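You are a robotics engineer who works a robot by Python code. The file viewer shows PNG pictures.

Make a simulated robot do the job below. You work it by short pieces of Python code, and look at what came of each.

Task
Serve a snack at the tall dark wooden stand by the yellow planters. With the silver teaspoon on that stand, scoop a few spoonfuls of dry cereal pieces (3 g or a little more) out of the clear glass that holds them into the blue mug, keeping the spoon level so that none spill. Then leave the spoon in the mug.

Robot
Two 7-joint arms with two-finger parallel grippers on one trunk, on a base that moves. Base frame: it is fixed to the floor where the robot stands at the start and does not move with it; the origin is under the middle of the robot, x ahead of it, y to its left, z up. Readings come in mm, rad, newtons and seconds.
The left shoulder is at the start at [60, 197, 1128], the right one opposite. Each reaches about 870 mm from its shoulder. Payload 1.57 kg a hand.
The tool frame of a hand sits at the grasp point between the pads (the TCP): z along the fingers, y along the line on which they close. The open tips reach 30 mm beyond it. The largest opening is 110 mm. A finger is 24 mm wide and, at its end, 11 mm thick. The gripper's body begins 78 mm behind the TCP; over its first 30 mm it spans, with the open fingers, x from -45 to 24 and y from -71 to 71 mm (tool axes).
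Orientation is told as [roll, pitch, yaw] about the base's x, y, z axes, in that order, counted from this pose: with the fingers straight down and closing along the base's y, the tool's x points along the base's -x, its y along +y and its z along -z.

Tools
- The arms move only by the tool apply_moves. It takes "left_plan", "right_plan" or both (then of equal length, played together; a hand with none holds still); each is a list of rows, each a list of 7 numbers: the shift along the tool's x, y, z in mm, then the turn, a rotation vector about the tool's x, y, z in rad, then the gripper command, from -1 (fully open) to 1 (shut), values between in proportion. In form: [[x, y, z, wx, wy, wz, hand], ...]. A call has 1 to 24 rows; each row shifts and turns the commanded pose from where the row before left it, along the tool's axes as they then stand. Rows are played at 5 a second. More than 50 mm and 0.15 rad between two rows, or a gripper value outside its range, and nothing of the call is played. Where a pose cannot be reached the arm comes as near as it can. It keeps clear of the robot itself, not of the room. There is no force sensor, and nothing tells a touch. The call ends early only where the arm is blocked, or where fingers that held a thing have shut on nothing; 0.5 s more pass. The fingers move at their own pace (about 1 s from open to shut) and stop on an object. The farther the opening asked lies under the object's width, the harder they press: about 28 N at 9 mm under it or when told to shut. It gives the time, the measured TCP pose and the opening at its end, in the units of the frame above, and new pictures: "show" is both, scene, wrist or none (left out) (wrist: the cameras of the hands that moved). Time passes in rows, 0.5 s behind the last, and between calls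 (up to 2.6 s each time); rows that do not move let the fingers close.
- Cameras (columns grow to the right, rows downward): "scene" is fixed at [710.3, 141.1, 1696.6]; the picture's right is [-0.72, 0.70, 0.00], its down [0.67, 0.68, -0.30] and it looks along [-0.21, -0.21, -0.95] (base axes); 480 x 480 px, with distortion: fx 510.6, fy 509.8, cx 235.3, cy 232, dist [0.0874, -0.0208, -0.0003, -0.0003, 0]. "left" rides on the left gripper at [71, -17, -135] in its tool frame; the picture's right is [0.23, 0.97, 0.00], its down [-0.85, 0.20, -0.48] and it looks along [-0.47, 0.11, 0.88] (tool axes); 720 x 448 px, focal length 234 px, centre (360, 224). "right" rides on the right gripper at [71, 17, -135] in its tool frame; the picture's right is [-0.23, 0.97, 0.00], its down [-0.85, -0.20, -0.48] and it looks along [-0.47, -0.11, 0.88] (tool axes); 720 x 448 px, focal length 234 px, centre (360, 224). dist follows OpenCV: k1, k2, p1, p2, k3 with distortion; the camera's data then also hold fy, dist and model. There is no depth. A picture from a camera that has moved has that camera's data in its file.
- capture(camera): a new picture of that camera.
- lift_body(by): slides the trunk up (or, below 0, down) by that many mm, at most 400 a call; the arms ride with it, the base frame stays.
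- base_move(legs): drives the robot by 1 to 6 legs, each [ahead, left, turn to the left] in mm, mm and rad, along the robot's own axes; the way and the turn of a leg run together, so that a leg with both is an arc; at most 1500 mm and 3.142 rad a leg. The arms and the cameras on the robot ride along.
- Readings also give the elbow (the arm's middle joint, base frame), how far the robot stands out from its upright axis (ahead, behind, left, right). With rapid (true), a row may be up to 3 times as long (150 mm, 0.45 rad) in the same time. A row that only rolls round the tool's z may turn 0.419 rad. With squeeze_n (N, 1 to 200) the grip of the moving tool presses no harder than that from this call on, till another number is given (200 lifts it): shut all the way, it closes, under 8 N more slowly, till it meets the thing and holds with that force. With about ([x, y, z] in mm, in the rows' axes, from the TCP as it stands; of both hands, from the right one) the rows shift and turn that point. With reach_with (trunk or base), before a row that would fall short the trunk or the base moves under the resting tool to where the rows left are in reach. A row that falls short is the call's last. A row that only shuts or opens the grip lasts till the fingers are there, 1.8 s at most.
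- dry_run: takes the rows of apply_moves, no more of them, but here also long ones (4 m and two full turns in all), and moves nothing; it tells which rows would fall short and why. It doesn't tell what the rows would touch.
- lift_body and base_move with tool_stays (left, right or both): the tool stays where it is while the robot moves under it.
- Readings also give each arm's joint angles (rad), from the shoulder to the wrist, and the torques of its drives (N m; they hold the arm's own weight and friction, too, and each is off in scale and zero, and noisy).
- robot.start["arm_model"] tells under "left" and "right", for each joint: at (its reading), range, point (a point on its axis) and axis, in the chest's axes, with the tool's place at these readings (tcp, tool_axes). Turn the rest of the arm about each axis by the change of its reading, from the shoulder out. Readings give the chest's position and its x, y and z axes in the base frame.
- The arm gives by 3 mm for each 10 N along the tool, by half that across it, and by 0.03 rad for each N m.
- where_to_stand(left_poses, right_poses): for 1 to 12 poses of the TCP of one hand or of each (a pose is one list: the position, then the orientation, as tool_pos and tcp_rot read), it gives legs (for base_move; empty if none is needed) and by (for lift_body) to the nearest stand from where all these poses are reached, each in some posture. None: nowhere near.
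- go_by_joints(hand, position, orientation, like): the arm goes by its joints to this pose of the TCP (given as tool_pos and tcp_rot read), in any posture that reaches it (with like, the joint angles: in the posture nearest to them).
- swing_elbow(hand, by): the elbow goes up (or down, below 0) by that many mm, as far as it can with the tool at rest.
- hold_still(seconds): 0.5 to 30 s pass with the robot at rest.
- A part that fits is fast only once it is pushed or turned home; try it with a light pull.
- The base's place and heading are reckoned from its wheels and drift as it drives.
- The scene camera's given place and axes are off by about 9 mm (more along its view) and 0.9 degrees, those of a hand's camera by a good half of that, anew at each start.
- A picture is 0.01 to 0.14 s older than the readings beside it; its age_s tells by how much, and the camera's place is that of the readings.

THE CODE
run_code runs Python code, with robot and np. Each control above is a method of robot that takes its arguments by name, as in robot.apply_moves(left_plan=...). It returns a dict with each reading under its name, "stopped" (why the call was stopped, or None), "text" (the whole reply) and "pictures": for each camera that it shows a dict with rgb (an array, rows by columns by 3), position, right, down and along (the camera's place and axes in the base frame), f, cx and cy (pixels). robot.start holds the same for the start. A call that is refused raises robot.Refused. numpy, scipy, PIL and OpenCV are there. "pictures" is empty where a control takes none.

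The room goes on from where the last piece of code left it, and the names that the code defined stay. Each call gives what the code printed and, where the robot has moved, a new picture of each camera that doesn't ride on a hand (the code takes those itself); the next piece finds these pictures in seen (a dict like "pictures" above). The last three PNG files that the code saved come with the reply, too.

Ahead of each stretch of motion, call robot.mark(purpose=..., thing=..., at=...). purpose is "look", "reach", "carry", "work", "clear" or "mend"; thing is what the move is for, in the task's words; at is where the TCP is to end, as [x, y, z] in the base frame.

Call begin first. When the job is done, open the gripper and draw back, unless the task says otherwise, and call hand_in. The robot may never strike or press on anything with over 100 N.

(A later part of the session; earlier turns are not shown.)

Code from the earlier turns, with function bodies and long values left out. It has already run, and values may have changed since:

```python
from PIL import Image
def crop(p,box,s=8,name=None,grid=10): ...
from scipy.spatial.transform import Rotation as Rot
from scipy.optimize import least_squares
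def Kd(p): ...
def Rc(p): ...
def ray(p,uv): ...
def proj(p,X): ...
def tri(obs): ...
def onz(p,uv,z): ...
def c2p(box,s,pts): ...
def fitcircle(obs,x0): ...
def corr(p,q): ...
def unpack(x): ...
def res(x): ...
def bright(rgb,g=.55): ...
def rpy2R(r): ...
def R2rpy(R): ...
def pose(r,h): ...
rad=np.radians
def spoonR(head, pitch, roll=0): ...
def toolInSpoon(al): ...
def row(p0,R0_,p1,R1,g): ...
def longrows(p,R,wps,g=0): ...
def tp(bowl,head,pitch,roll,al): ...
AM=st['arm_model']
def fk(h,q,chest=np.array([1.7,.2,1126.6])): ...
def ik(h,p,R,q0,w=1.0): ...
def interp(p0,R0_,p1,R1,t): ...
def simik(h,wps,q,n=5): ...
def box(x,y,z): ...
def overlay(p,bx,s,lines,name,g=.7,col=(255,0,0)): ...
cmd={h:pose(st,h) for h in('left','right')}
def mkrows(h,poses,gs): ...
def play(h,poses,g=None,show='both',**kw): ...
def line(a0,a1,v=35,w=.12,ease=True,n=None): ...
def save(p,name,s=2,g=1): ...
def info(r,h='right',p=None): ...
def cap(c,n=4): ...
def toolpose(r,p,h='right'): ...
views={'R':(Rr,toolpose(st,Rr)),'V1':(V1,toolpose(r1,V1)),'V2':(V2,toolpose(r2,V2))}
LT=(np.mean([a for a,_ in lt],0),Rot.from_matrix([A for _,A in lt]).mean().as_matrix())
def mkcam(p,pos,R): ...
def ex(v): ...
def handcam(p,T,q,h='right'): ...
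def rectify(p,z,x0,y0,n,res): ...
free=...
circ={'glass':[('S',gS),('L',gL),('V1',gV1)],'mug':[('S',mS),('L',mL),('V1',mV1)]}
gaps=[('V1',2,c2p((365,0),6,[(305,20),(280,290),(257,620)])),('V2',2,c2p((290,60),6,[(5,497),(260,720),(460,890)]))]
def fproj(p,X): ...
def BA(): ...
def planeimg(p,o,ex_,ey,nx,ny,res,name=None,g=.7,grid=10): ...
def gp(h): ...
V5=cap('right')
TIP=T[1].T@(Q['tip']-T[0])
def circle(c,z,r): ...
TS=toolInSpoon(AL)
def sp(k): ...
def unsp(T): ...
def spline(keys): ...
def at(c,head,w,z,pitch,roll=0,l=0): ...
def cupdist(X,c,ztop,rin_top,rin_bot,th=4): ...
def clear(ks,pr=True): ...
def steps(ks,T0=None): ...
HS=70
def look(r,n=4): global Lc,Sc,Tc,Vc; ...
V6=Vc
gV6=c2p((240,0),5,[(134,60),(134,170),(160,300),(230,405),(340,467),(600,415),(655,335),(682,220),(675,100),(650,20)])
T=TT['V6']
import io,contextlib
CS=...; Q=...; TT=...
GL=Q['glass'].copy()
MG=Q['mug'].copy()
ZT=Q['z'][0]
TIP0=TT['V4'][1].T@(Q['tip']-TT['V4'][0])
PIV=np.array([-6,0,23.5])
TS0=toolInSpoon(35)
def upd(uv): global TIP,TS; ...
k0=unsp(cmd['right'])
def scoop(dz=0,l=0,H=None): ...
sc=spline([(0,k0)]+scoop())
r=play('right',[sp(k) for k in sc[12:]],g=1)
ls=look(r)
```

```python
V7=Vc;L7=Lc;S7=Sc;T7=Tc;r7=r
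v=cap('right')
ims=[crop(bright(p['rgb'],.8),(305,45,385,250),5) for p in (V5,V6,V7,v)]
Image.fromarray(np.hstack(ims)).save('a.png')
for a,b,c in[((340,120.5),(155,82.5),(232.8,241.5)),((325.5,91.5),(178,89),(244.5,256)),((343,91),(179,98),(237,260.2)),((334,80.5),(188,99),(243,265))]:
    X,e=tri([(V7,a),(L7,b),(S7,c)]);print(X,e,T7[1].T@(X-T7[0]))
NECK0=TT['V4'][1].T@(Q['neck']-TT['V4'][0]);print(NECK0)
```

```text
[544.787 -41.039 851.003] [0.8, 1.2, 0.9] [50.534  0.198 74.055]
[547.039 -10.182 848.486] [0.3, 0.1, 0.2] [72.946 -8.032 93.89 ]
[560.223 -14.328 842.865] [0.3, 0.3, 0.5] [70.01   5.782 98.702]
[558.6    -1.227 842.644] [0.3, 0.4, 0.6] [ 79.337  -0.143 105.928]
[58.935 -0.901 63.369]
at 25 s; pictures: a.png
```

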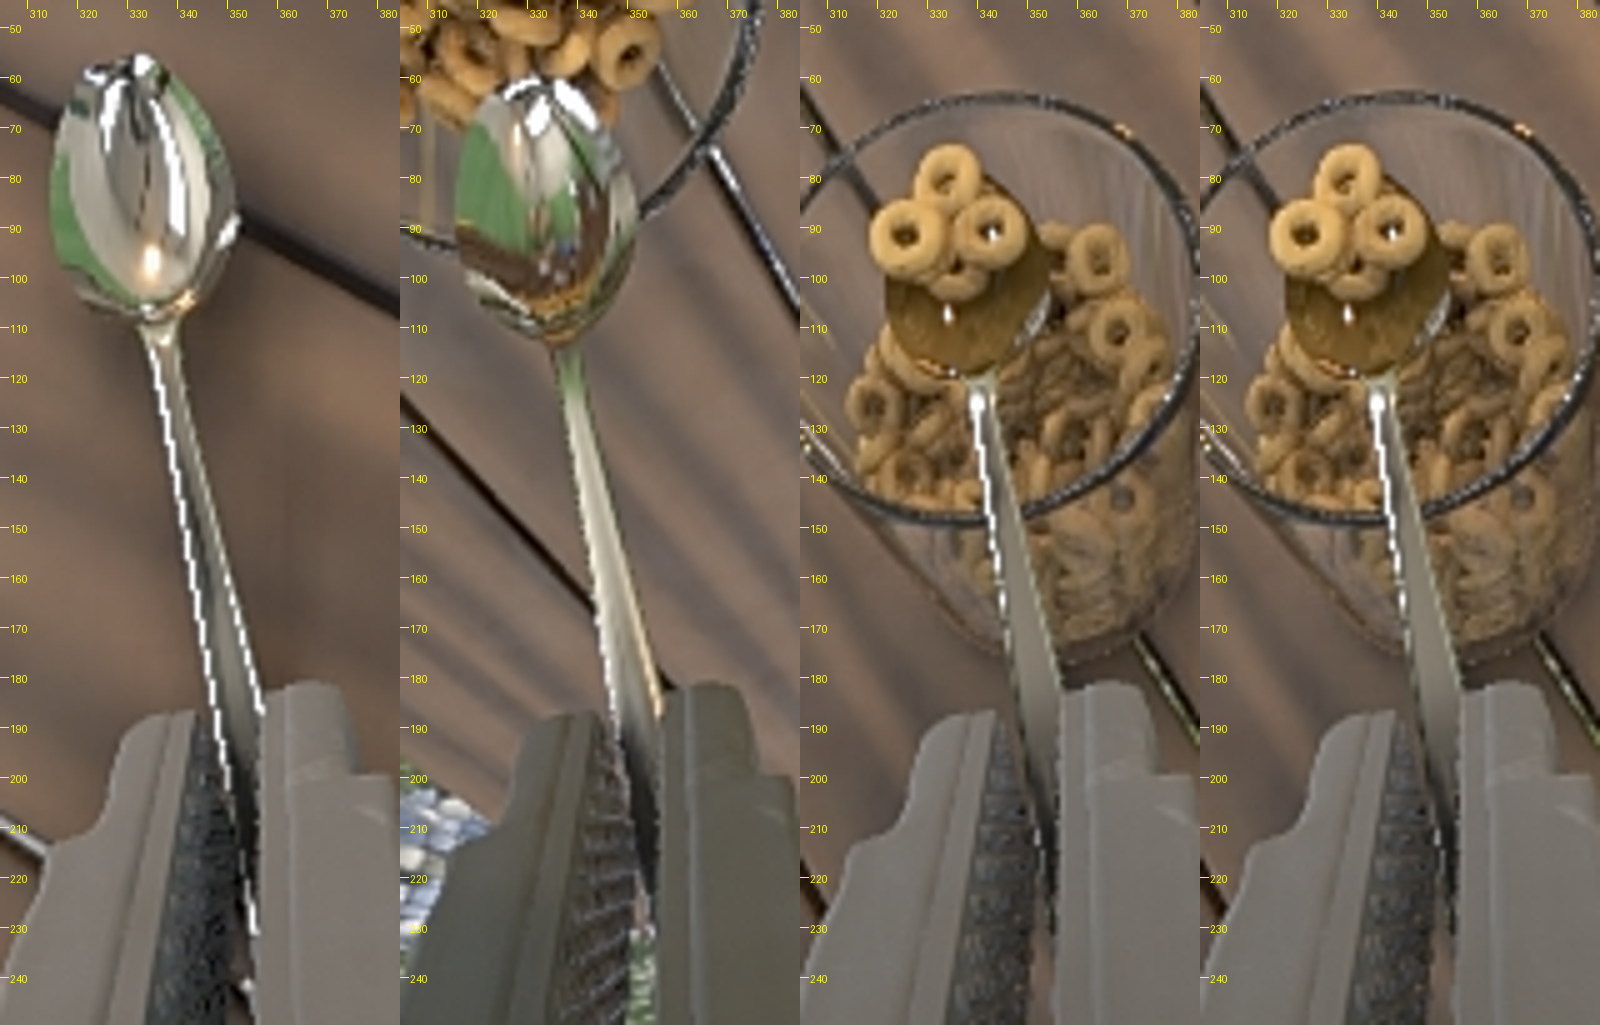

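```python
def setsag(a0,a1=-.6):
    global TIP,TS,SAG
    D=ex(rad(-a0)*np.array([0,1,0])+rad(a1)*TS0[2]);TIP=PIV+D@(TIP0-PIV);TS=TS0@D.T;SAG=a0
    return fproj(CS['ownR'],np.array([TIP,PIV+D@(NECK0-PIV)])).ravel().round(1),(PIV+D@(NECK0-PIV)).round(1)
for a in (0,2.4,6,8,9,10,11,12,14,16,20,25,30): print(a,*setsag(a))
setsag(9.5)
k0=unsp(cmd['right']);print(k0)
up=spline([(0,k0),(2,at(GL,HS,22,850,5)),(4,at(GL,HS,22,866,-2))])
robot.mark(purpose='carry',thing='spoonful of dry cereal pieces to the blue mug',at=[float(v) for v in sp(at(MG,50,18,862,-2))[0]])
r=play('right',[sp(k) for k in up],g=1)
ls=look(r)
ims=[crop(bright(p['rgb'],.8),(305,45,385,250),5) for p in (V7,Vc)]
Image.fromarray(np.hstack(ims)).save('a.png');overlay(Lc,(70,20,230,140),6,ls,'b.png');overlay(Sc,(190,190,290,290),9,ls,'c.png')
```

```text
0 [328.1  53.5 336.6 109.6] [58.9 -0.1 63.4]
2.4 [329.8  58.7 337.5 111.9] [57.2 -0.1 66.1]
6 [332.2  66.4 338.9 115.5] [54.4 -0.1 69.9]
8 [333.6  70.7 339.7 117.6] [52.8 -0.1 72. ]
9 [334.2  72.8 340.1 118.6] [51.9 -0.1 73. ]
10 [334.9  74.9 340.4 119.7] [51.  -0.1 74. ]
11 [335.5  77.  340.8 120.8] [50.1 -0.1 75. ]
12 [336.1  79.  341.2 121.9] [49.2 -0.1 76. ]
14 [337.3  83.2 342.  124.1] [47.4 -0.1 77.9]
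16 [338.5  87.3 342.7 126.3] [45.4 -0.1 79.7]
20 [340.9  95.4 344.2 130.8] [41.4 -0.1 83.2]
25 [343.7 105.4 346.1 136.7] [36.  -0.1 87.1]
30 [346.3 115.1 347.8 142.6] [30.3 -0.1 90.5]
[560.866   1.77  845.972  69.882   8.111  -0.037]
t 27.1 pos [ 515.4 -125.2  875.4] err [ 0.8 -1.  -1.7] [-0.001 -0.001  0.002] open 7.9 q [0.87 1.04 0.8  1.92 0.38 0.41 1.17] None
spoon [560.8   0.9 864.1  70.   -1.9  -0.1] cmd [560.5   1.4 866.   70.   -2.    0. ] trunk [-623.0, 367.0] tq [-0.22, -12.85, 5.65, -2.19, 0.4, 0.33, -0.04]
at 27 s; pictures: scene, a.png, b.png, c.png
```

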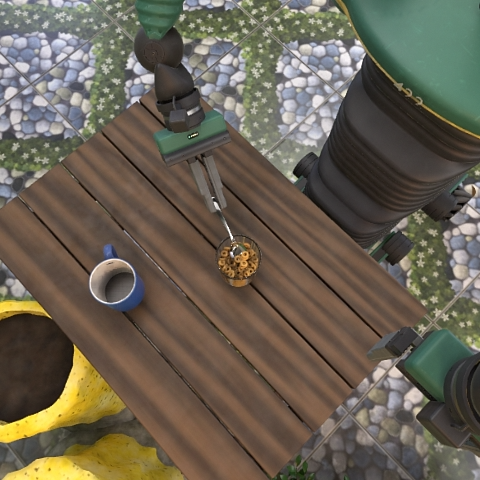

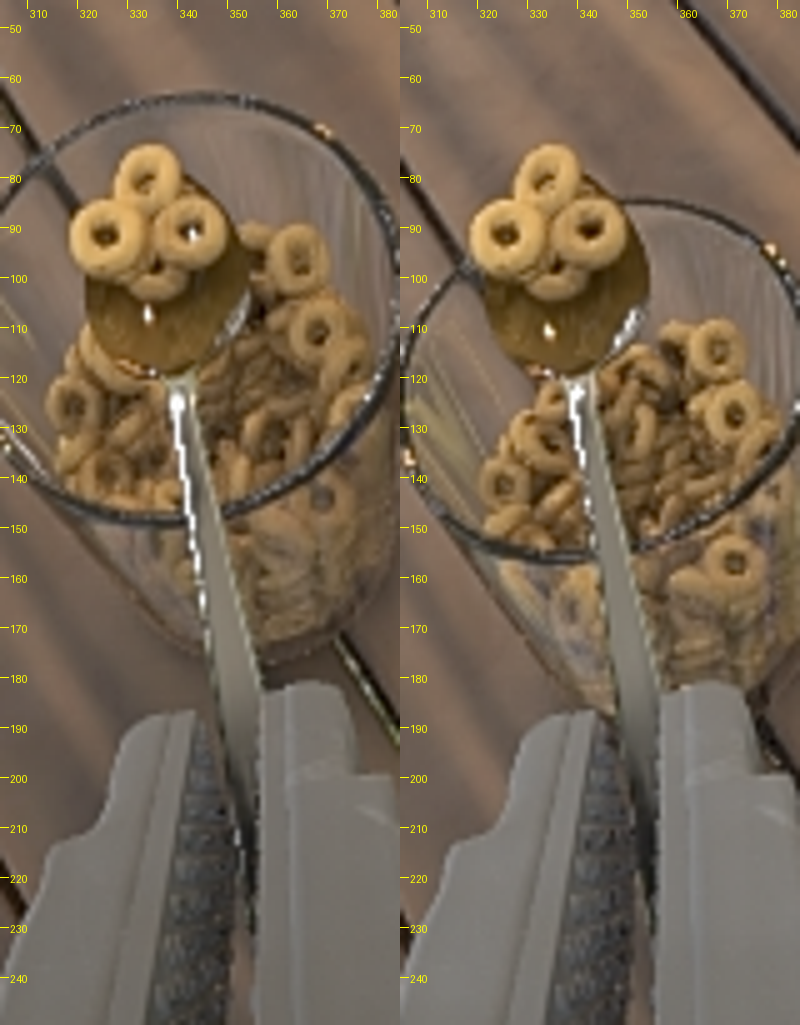

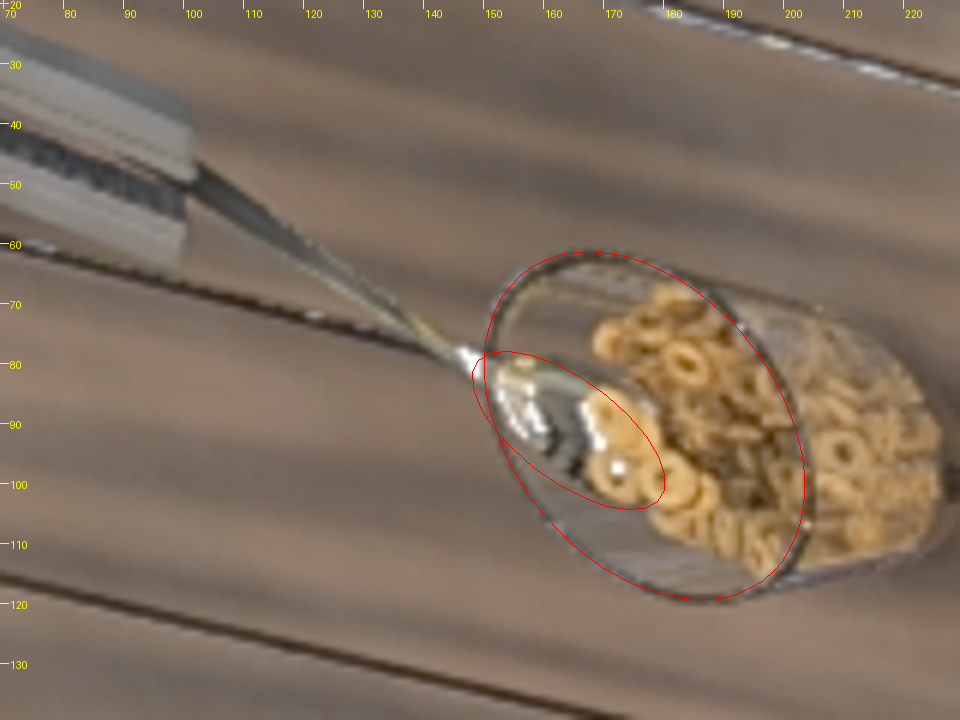

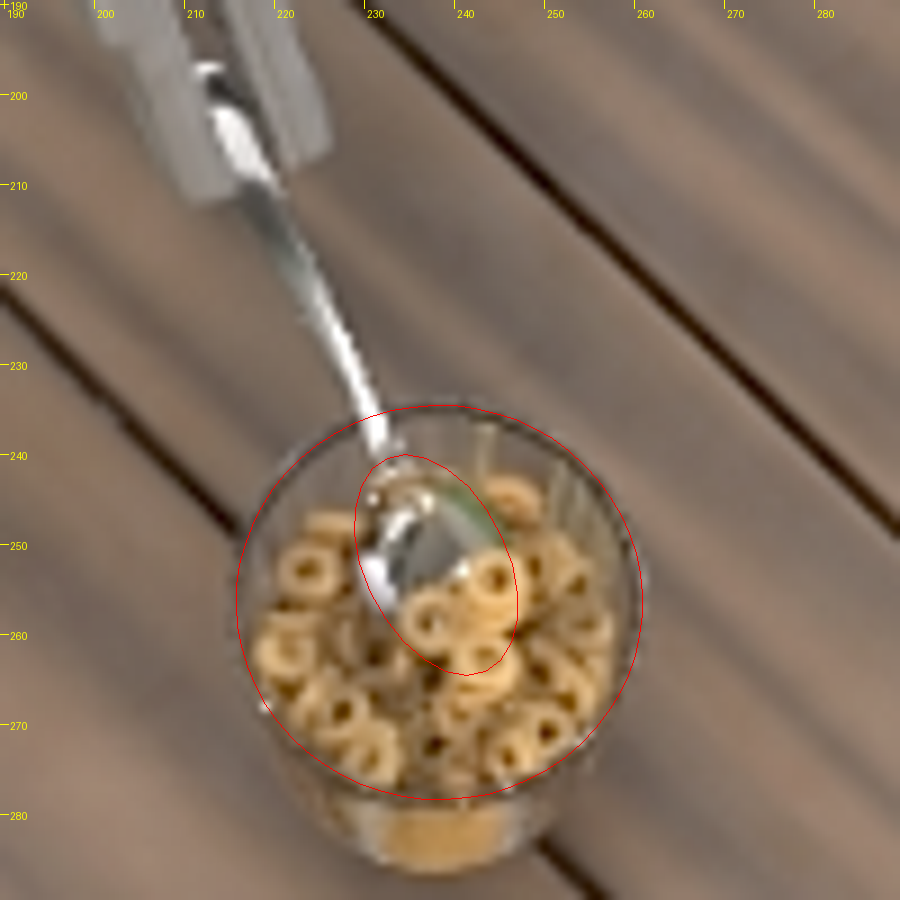

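```python
TIP0=TIP0+[.5,0,4.5];print(setsag(9.5))
def mj(k0,k1,n):
    t=np.arange(1,n+1)/n;s=t*t*(3-2*t);return np.array(k0)+s[:,None]*(np.array(k1)-k0)
HM=55
M0=at(MG,HM,16,864,-4)
def dump(zl=802,pt=68):
    return [(3,at(MG,60,18,846,12)),(3,at(MG,68,18,826,30,-8)),(3,at(MG,78,15,zl+9,48,-18)),(4,at(MG,85,10,zl,pt,-30))]
def dry(ks):
    ks=list(ks);n=int(np.ceil(len(ks)/23));kk=ks[n-1::n]+[ks[-1]]
    return robot.dry_run(right_plan=mkrows('right',[sp(k) for k in kk],[1]*len(kk)))['text']
k0=unsp(cmd['right']);ca=mj(k0,M0,15);du=spline([(0,M0)]+dump())
print(clear(ca,False).min(0),steps(ca));clear(du);print(steps(du,sp(M0)),[int(np.linalg.norm(sp(k)[0]-243*sp(k)[1][:,2]-[60,-197,1128])) for k in du])
d=dry(list(ca)+list(du));print(d)
if 'every' in d:
    r=play('right',[sp(k) for k in ca],g=1)
    ls=look(r)
    overlay(Vc,(260,20,420,180),6,ls,'a.png');overlay(Lc,(50,110,200,220),6,ls,'b.png');overlay(Sc,(60,200,170,320),8,ls,'c.png')
```

```text
(array([335.1,  74.6, 340.3, 119.2]), array([51.5, -0.1, 73.5]))
[ 7.332 10.99  50.896] (np.float64(18.52152699662393), np.float64(0.026372482721629762))
[ 743.7 -119.7  858.2   56.4    1.1    0. ] [15.8 10.3 56.9]
[ 743.6 -118.9  852.2   58.1    6.5    0. ] [14.7  9.4 56.9]
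[ 743.5 -118.3  846.    60.    12.     0. ] [14.   8.3 56.6]
[ 743.1 -117.7  839.3   62.3   17.8   -1.4] [13.6  7.  55.9]
[ 742.3 -117.3  832.3   65.1   23.9   -4.6] [13.5  5.7 54.7]
[ 741.3 -117.2  826.    68.    30.    -8. ] [14.2  5.3 53.7]
[ 740.1 -117.5  820.3   71.4   36.1  -11.2] [15.5  5.8 53.1]
[ 738.7 -118.3  815.    75.    42.2  -14.7] [16.9  6.6 52.6]
[ 737.7 -119.2  811.    78.    48.   -18. ] [18.5  8.6 52.8]
[ 736.9 -120.1  807.9   80.2   53.4  -21.1] [19.4 11.1 53.5]
[ 736.2 -121.2  805.3   82.2   58.5  -24.2] [19.6 13.7 54.5]
[ 735.7 -122.5  803.2   83.9   63.4  -27.1] [19.6 16.4 56. ]
[ 735.4 -123.9  802.    85.    68.   -30. ] [19.7 19.2 58.1]
(np.float64(10.872067577572471), np.float64(0.15455856207174165)) [550, 561, 574, 585, 592, 598, 604, 607, 607, 606, 603, 600, 597]
every row is in reach
t 30.5 pos [ 667.5 -235.1  870.3] err [ 2.7 -2.  -3.3] [ 0.002 -0.002  0.005] open 7.9 q [0.72 1.22 0.63 1.26 0.42 0.68 1.34] None
spoon [ 745.5 -121.6  861.3   55.2   -4.1   -0. ] cmd [ 743.7 -120.7  864.    55.    -4.     0. ] trunk [-623.0, 367.0] tq [0.22, -17.88, 4.62, -4.29, 0.64, 0.22, -0.04]
at 31 s; pictures: scene, a.png, b.png, c.png
```

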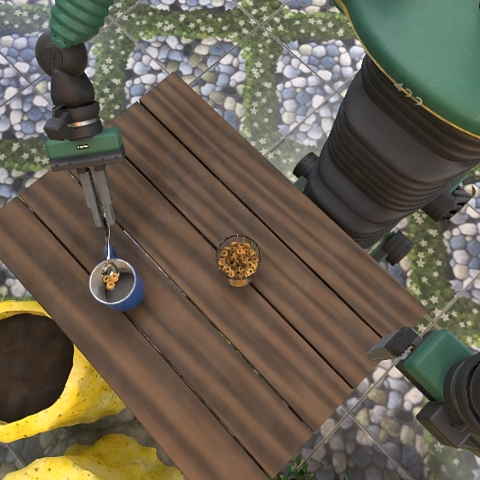

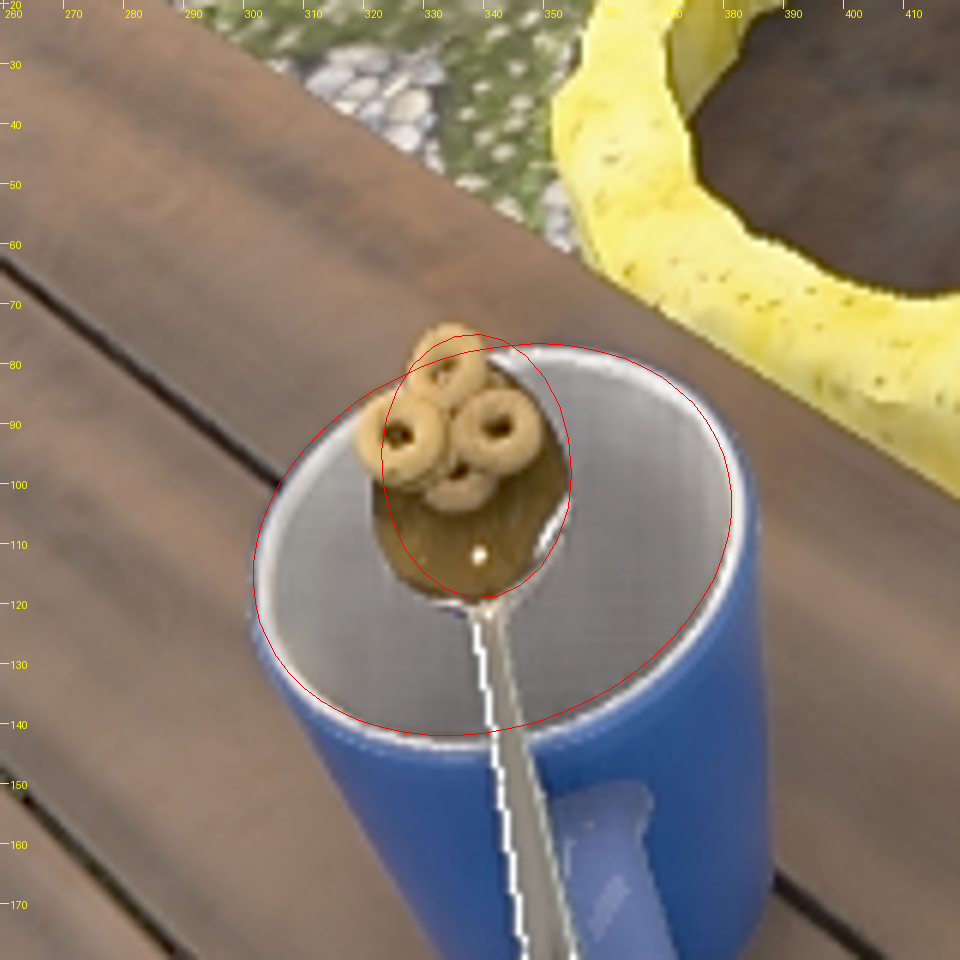

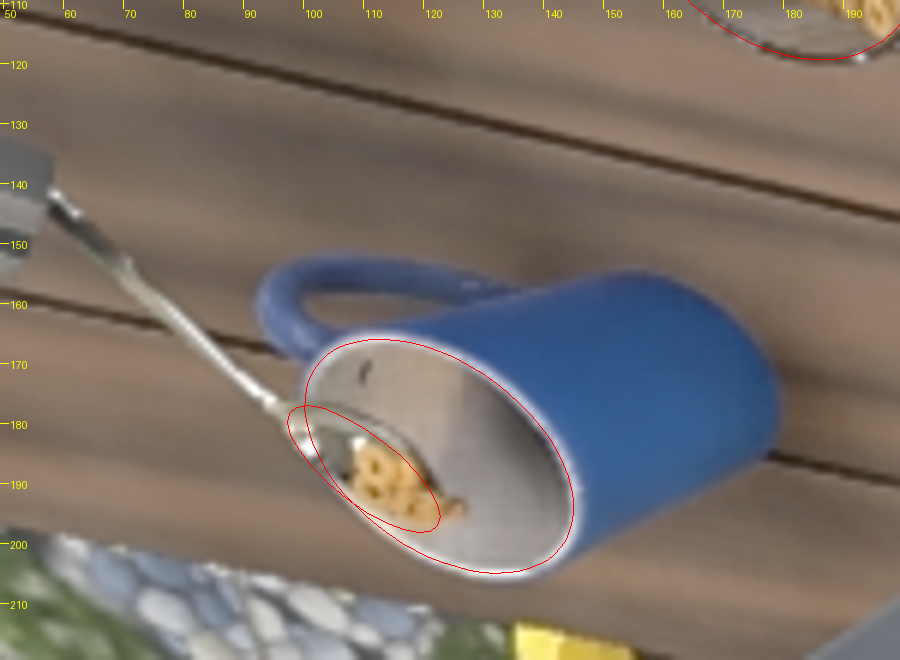

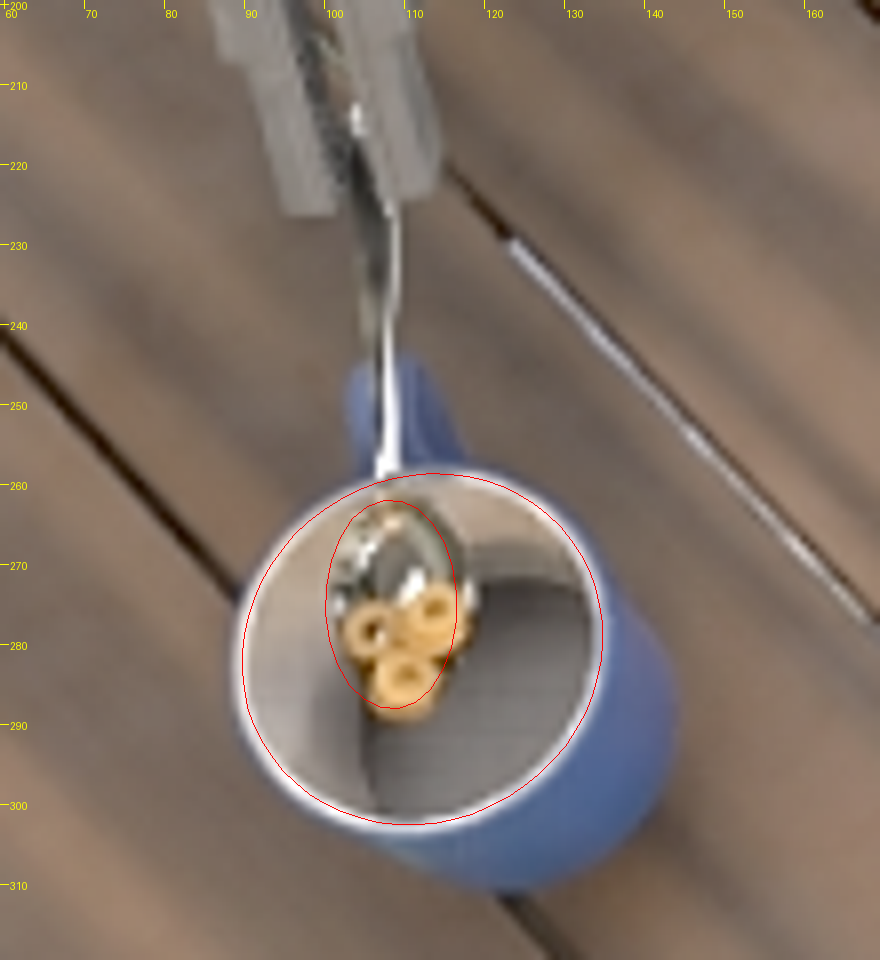

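```python
def rebase(f=.6): cmd['right']=interp(*cmd['right'],*Tc,f)
rebase()
def dump(zl=805,pt=68):
    return [(3,at(MG,61,17,848,12,-2)),(3,at(MG,70,17,828,30,-10)),(4,at(MG,80,14,zl+7,51,-21)),(4,at(MG,86,10,zl,pt,-31))]
du=spline([(0,unsp(cmd['right']))]+dump());print(clear(du,False).min(0),steps(du))
robot.mark(purpose='work',thing='tip dry cereal pieces into the blue mug',at=[float(v) for v in sp(du[-1])[0]])
r=play('right',[sp(k) for k in du],g=1)
ls=look(r)
overlay(Vc,(250,0,430,170),6,ls,'a.png');overlay(Lc,(50,110,200,220),6,ls,'b.png');overlay(Sc,(60,200,170,320),8,ls,'c.png')
```

```text
[13.54   6.67  55.174] (np.float64(10.238316837083504), np.float64(0.13980662211618647))
t 34.5 pos [ 723.2 -159.7  938.7] err [ 0.5 -0.7  1.2] [ 0.002 -0.002 -0.005] open 7.9 q [-0.24  1.08 -0.08  0.9  -0.42  0.92  1.6 ] None
spoon [ 735.8 -123.4  806.    85.5   68.   -31.2] cmd [ 735.2 -123.9  805.    86.    68.   -31. ] trunk [-623.0, 367.0] tq [0.2, -19.83, -0.82, -6.92, -0.39, -0.17, -0.08]
at 34 s; pictures: scene, a.png, b.png, c.png
```

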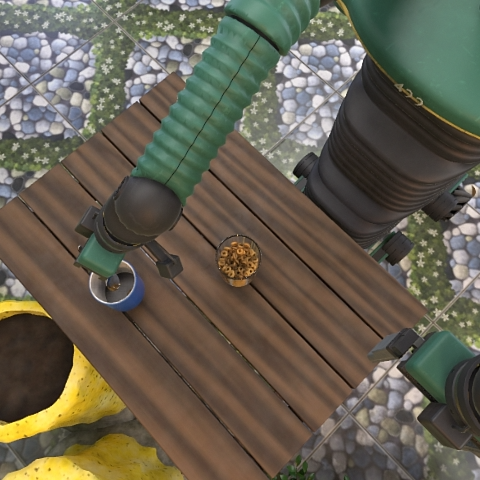

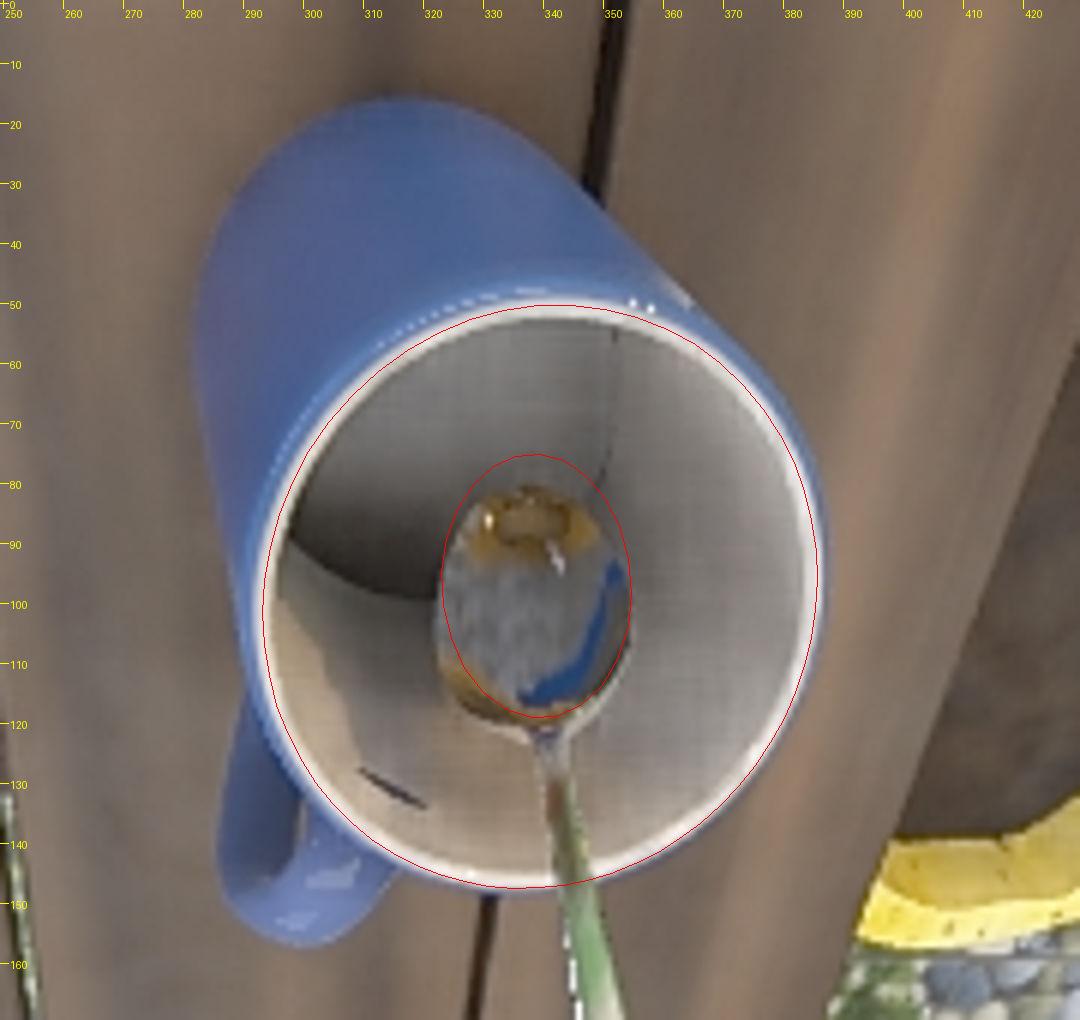

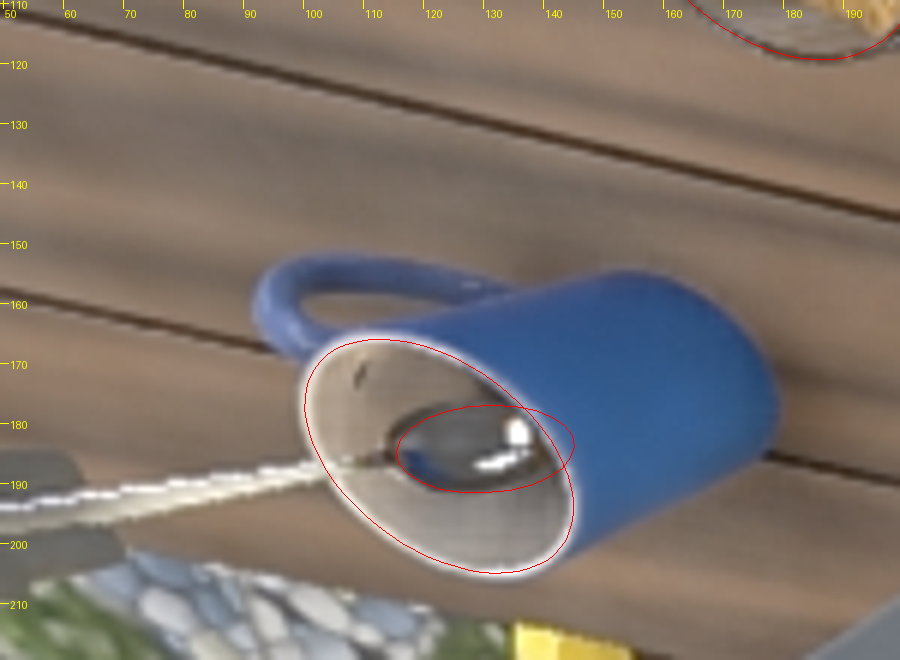

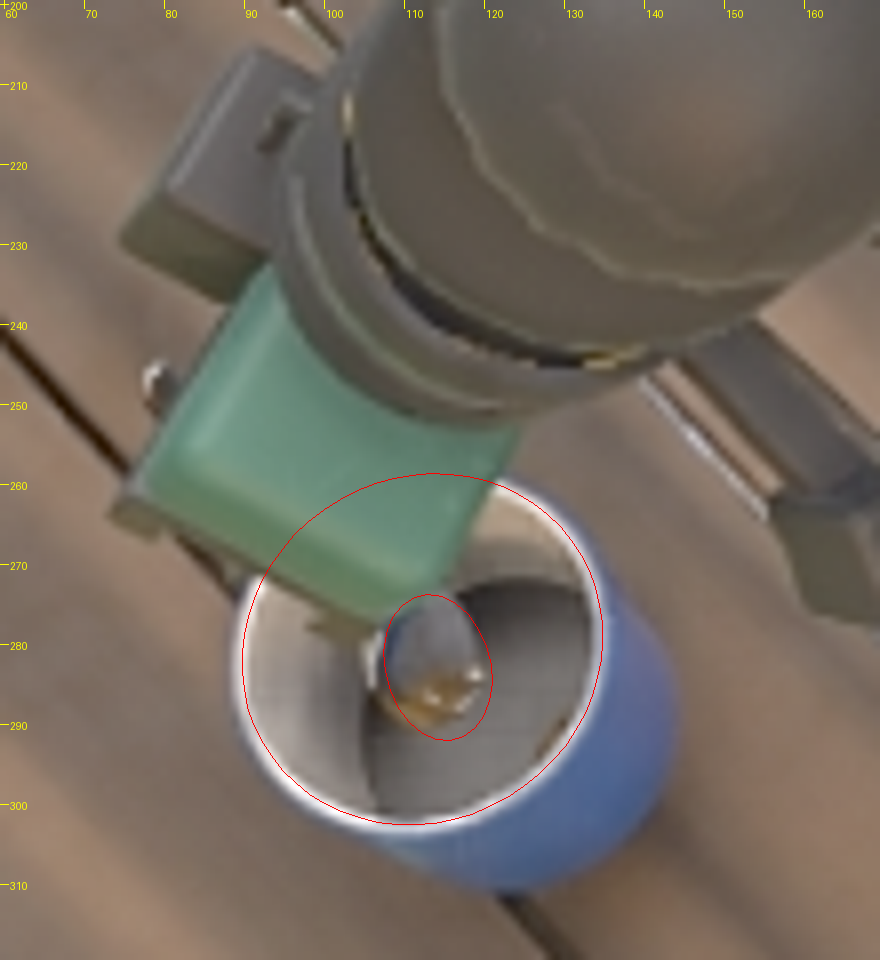

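```python
rebase();TIP0=TIP0-[.3,0,2.5];print(setsag(12.3))
def scoop(dz=0,l=0,H=70):
    ks=[(3,at(GL,H,-8,815,63,0,l)),(4,at(GL,H,1,797+dz*.6,61-dz*.3,0,l)),(4,at(GL,H,12,786+dz,57.5-dz*.45,0,l*.8)),(3,at(GL,H,20,788+dz,51.5-dz*.5,0,l*.5)),(3,at(GL,H,23,799+dz*.7,44-dz*.4,0,l*.3)),(3,at(GL,H,27,812,33.5)),(3,at(GL,H,29,828,20)),(3,at(GL,H,28,847,6)),(4,at(GL,H,22,865,-4))]
    return ks
def back(H=70,l=0):
    return [(3,at(MG,84,12,862,64,-25,3)),(2,[705,-103,880,80,62,-18]),(4,[580,-38,878,H+2,62,-3]),(3,at(GL,H,-6,850,62,0,l))]
def prep(ks):
    c=clear(ks,False);s=steps(ks);d=dry(ks);print(len(ks),c.min(0).round(1),c.argmin(0),s,d);return c.min()>2 and s[0]<50 and s[1]<.15 and 'every' in d
def showglass(r):
    ls=look(r);overlay(Vc,(270,30,420,180),6,ls,'a.png');overlay(Lc,(90,30,250,140),6,ls[1:],'b.png');overlay(Sc,(195,210,285,300),8,ls[1:],'c.png')
def doscoop(dz,l=0,H=70,pre=None):
    ks=spline([(0,unsp(cmd['right']))]+(back(H,l) if pre is None else pre)+scoop(dz,l,H))
    if not prep(ks): clear(ks);return None
    n=len(ks)-24
    robot.mark(purpose='carry',thing='silver teaspoon to the clear glass',at=[float(v) for v in sp(ks[n-1])[0]])
    r=play('right',[sp(k) for k in ks[:n]],g=1,show=None)
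    if r['stopped'] or np.linalg.norm(cmd['right'][0]-sp(ks[n-1])[0])>1: return r
    robot.mark(purpose='work',thing='scoop dry cereal pieces out of the clear glass',at=[float(v) for v in sp(ks[-1])[0]])
    r=play('right',[sp(k) for k in ks[n:]],g=1,show=None);showglass(r);return r
r=doscoop(-3)
```

```text
(array([336.6,  80.1, 341.3, 122.2]), array([49. , -0.1, 76.3]))
42 [ 5.3  4.1 34.8] [14 26 25] (np.float64(42.90685412168651), np.float64(0.11500751305039525)) every row is in reach
t 38.4 pos [534.9 -66.1 928.8] err [-0.8  0.1  1.8] [-0.005  0.001  0.003] open 7.9 q [-0.39  0.84 -0.03  1.33 -0.19  1.16  2.37] None
t 44.2 pos [ 514.1 -128.4  872.9] err [ 0.4 -1.6  0.7] [-0.003  0.     0.003] open 7.9 q [0.95 1.13 0.84 1.91 0.34 0.43 1.13] None
spoon [559.7   0.9 864.7  70.2  -3.8  -0. ] cmd [560.5   1.4 865.   70.   -4.    0. ] trunk [-623.0, 367.0] tq [-0.05, -12.99, 5.95, -2.03, 0.47, 0.42, -0.04]
at 44 s; pictures: scene, a.png, b.png, c.png
```

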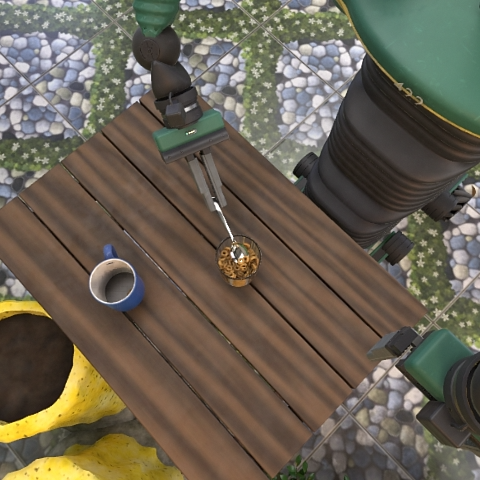

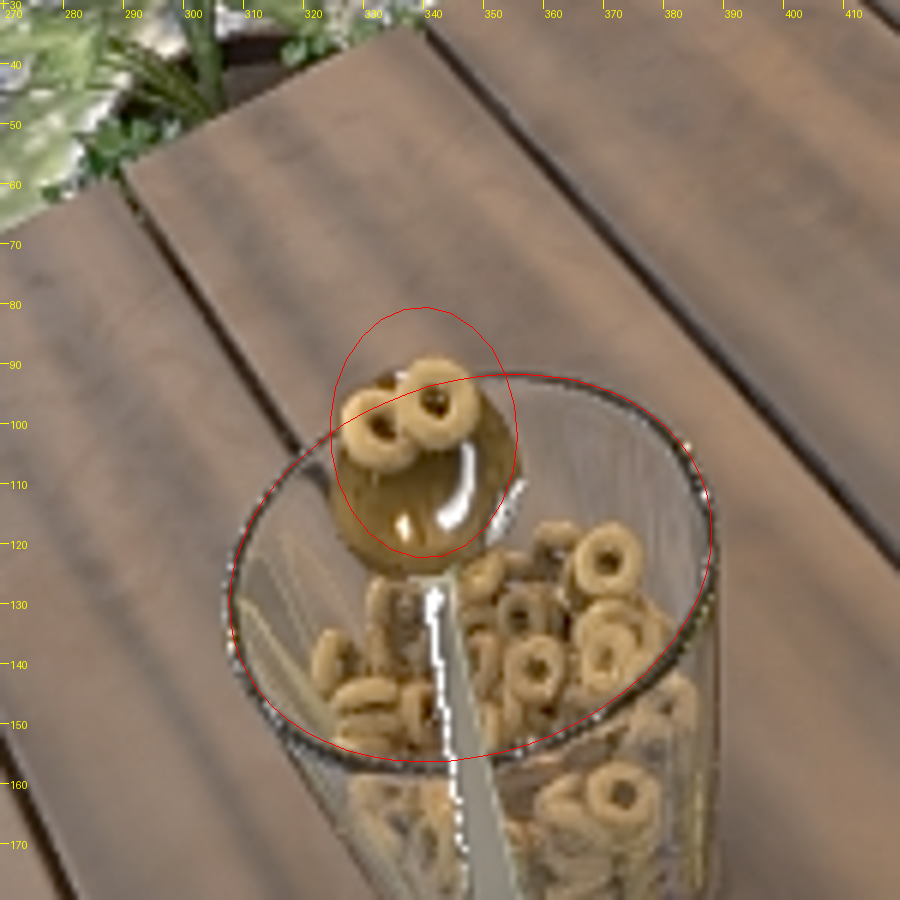

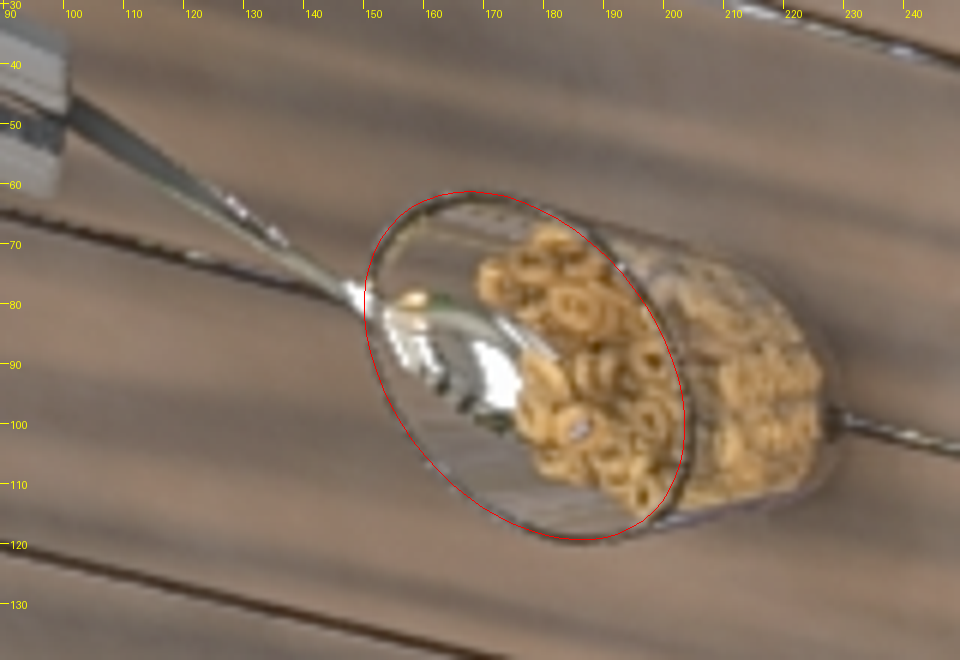

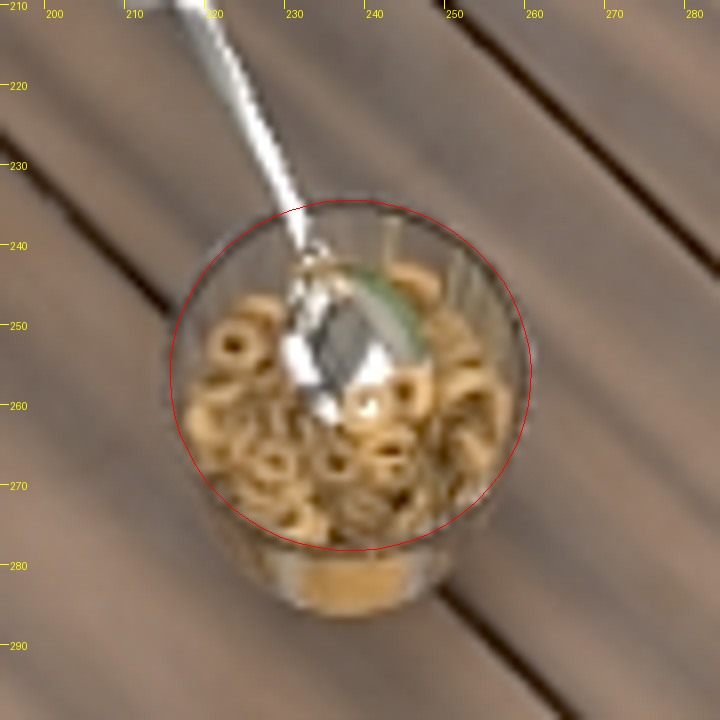

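```python
rebase();print(setsag(17.3,-.2))
def deliver(n=15,z0=868,pre=None):
    k0=unsp(cmd['right']);k1=k0.copy();k1[2]=max(k0[2],z0);k1[4]=-5;k1[5]=0
    M0=at(MG,HM,15,867,-5)
    ca=np.vstack(([mj(k0,k1,4)] if np.abs(k1-k0).max()>3 else [])+[mj(k1,M0,n)]) if pre is None else np.vstack([pre,mj(pre[-1],M0,n)])
    du=spline([(0,M0)]+dump(808,64))
    if not prep(np.vstack([ca,du])): clear(np.vstack([ca,du]));return
    robot.mark(purpose='carry',thing='spoonful of dry cereal pieces to the blue mug',at=[float(v) for v in sp(M0)[0]])
    r=play('right',[sp(k) for k in ca],g=1,show='wrist');a=crop(bright(r['pictures']['right']['rgb'],.7),(290,60,400,170),6)
    if r['stopped'] or np.linalg.norm(cmd['right'][0]-sp(M0)[0])>1: a.save('a.png');return r
    cmd['right']=interp(*cmd['right'],*toolpose(r,r['pictures']['right']),.6)
    robot.mark(purpose='work',thing='tip dry cereal pieces into the blue mug',at=[float(v) for v in sp(du[-1])[0]])
    r=play('right',[sp(k) for k in du],g=1,show=None);ls=look(r)
    a.save('a.png');overlay(Vc,(270,30,420,180),6,ls,'b.png');return r
r=deliver()
RLg=spoonR(270,0)@toolInSpoon(62);PLg=np.array([GL[0],GL[1],790.])
cmd['left']=LT
def tiltT(phi,lift=2.):
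    Rx=ex([rad(phi),0,0]);e=np.array([GL[0],GL[1]-34,ZT]);return e+[0,0,lift]-Rx@e,Rx
def ap(T,P_): return T[0]+T[1]@P_[0],T[1]@P_[1]
wps=[(PLg-100*RLg[:,2],RLg),(PLg,RLg),ap(tiltT(28),(PLg,RLg))]
print(robot.dry_run(left_plan=longrows(*cmd['left'],wps,-1))['text']);simik('left',wps,np.array(AM['left']['at']))
```

```text
(array([338.7,  90.7, 342.6, 127.9]), array([44.1, -0.6, 80.9]))
33 [10.2  6.7 51.3] [14 24  0] (np.float64(18.400205326107145), np.float64(0.1392496439087836)) every row is in reach
t 48.9 pos [ 665.2 -234.4  872.2] err [1.5 0.2 1.8] [ 0.005 -0.     0.002] open 7.9 q [0.85 1.35 0.8  1.27 0.38 0.67 1.25] None
t 52.7 pos [ 724.  -172.9  937.5] err [ 0.3 -1.3  0.3] [ 0.001  0.006 -0.003] open 7.9 q [-0.04  1.07  0.13  0.87 -0.36  0.94  1.45] None
spoon [ 733.9 -124.9  807.6   86.5   63.9  -30.2] cmd [ 735.2 -123.9  808.    86.    64.   -31. ] trunk [-623.0, 367.0] tq [0.47, -20.21, 0.4, -6.89, -0.18, -0.24, -0.06]
every row is in reach
   [0.29 1.26 0.17 1.33 1.   1.16 0.64] 0.0 [ 355.  278. 1191.]
   [0.15 1.39 0.24 1.27 1.08 1.   0.63] 0.0 [ 369.  236. 1152.]
   [-0.2   1.11  0.01  1.4   0.94  0.73  1.03] 0.0 [ 347.  137. 1233.]
at 53 s; pictures: scene, a.png, b.png
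```

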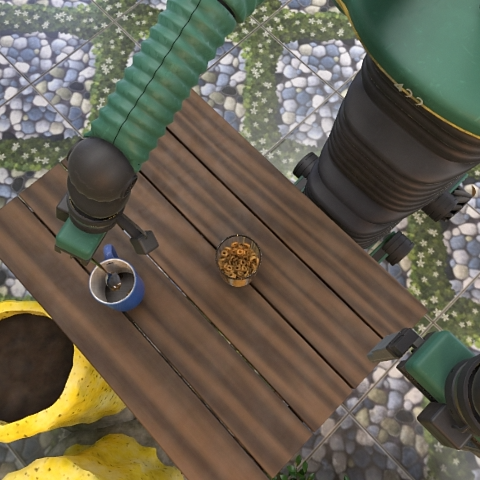

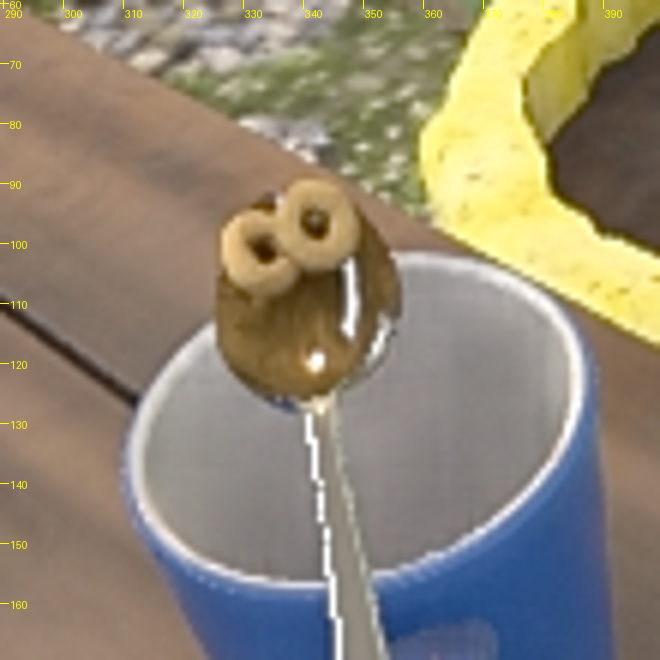

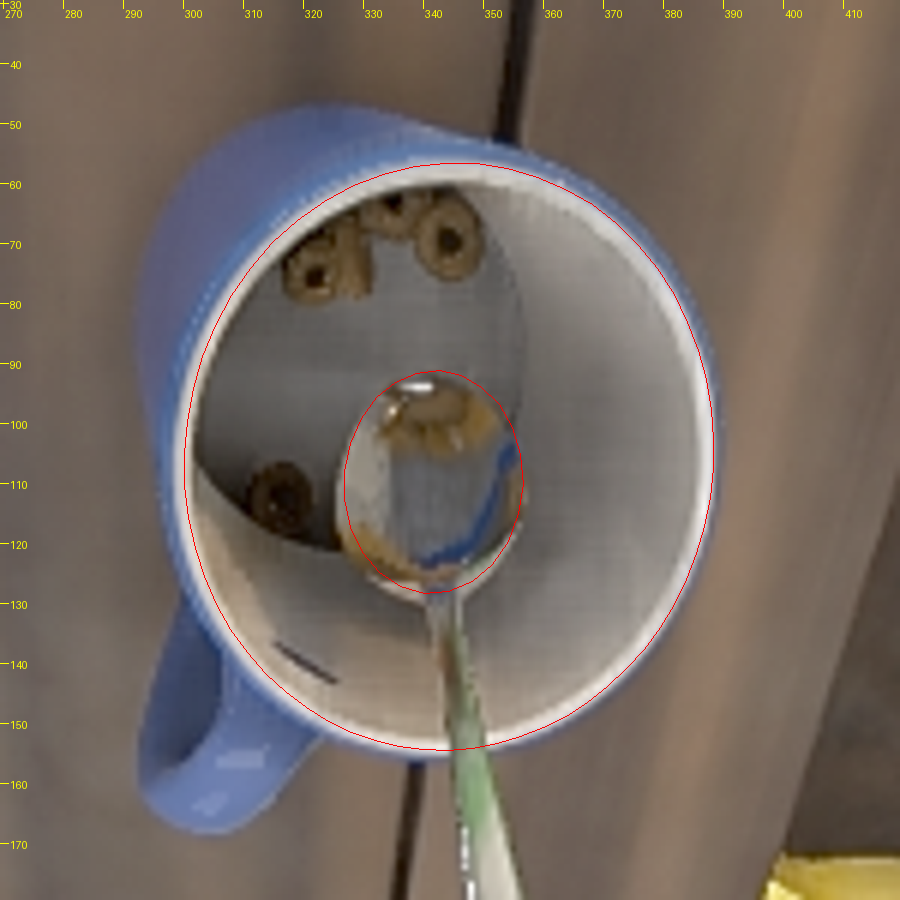

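```python
rebase();setsag(17.7,-.2)
robot.mark(purpose='reach',thing='clear glass',at=[float(v) for v in PLg])
r=play('left',line(cmd['left'],(PLg-75*RLg[:,2]+[0,0,5],RLg),w=.135),g=-1,show=None)
def lookL(r):
    global Lc,TL
    l=cap('left');TL=toolpose(r,l,'left');Lc=handcam(l,TL,Q['L'],'left')
lookL(r);print(TL[0]-cmd['left'][0])
overlay(Lc,(180,20,560,320),3,[circle(GL,GL[2],GL[3]),circle(GL,ZT,34),circle(GL,800,34)],'a.png')
```

```text
t 56.9 pos [550.8  45.8 833. ] err [-2.2 -1.2  2.8] [ 0.002 -0.003 -0.003] open 110.0 q [0.26 1.24 0.2  1.38 1.02 1.1  0.62] None
[-2.418 -0.225  2.471]
at 57 s; pictures: scene, a.png
```

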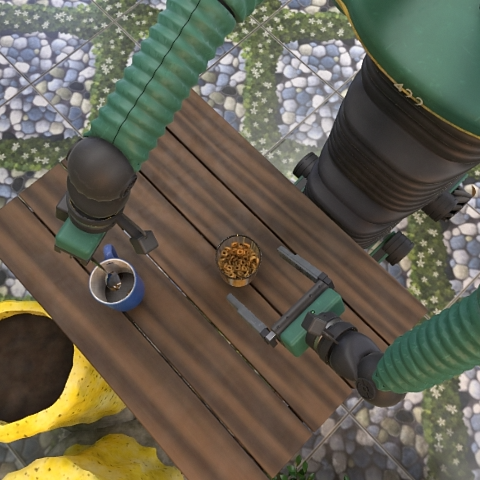

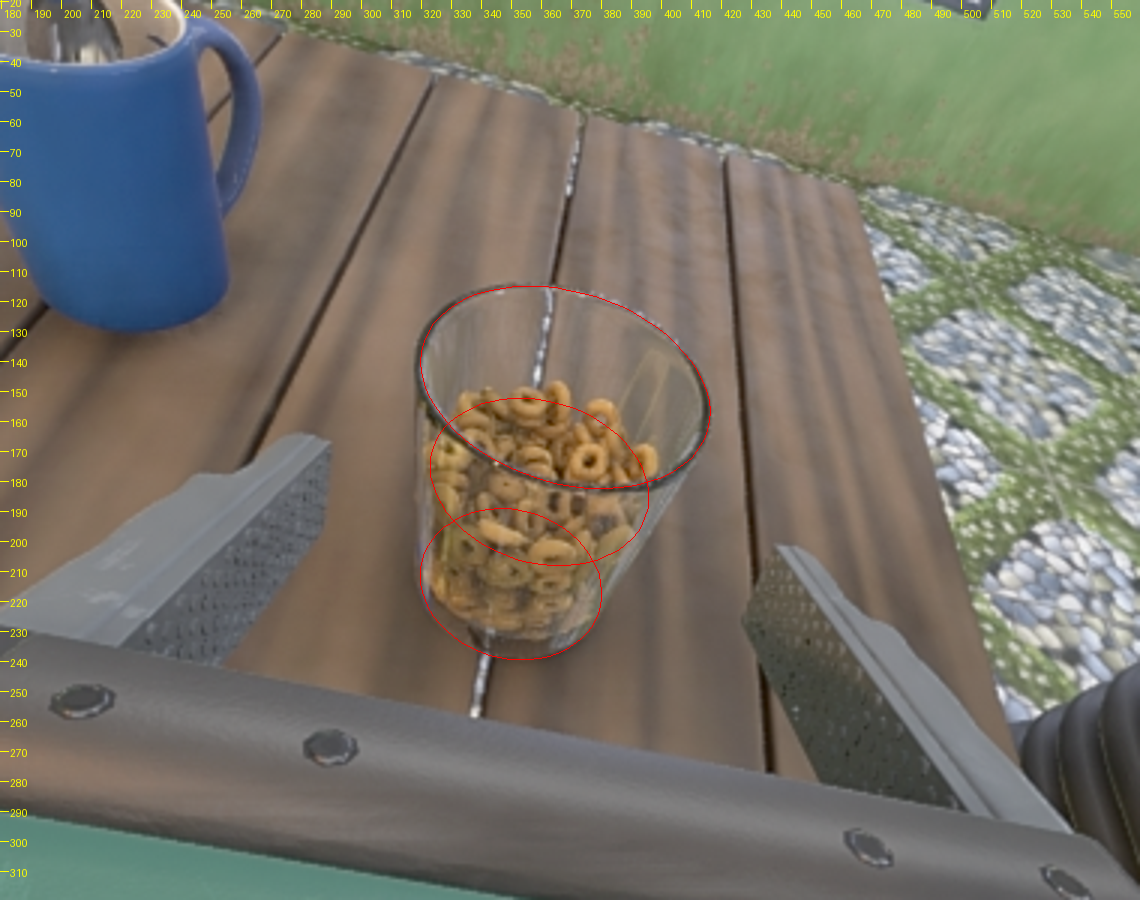

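```python
cmd['left']=interp(*cmd['left'],*TL,.85)
PLg=np.array([GL[0],GL[1],787.])
ps=line(cmd['left'],(PLg,RLg),v=20)
r=play('left',ps+[ps[-1]]*3,g=[-1]*(len(ps)-1)+[-.8,-.5,-.3,-.1],show=None)
lookL(r);print(TL[0]-cmd['left'][0],r['left_joint torques'])
overlay(Lc,(220,20,520,280),4,[circle(GL,GL[2],GL[3]),circle(GL,ZT,34),circle(GL,800,34)],'a.png');Lg=Lc;TLg=TL
```

```text
t 59.8 pos [554.2 -18.3 787.7] err [1.2 0.9 0.7] [-0.002  0.004  0.005] open 74.3 q [0.17 1.38 0.26 1.28 1.07 0.99 0.62] None
[-0.548  0.821  0.22 ] [0.76, -22.22, 4.84, -1.24, 0.78, 2.13, 0.04]
at 60 s; pictures: scene, a.png
```

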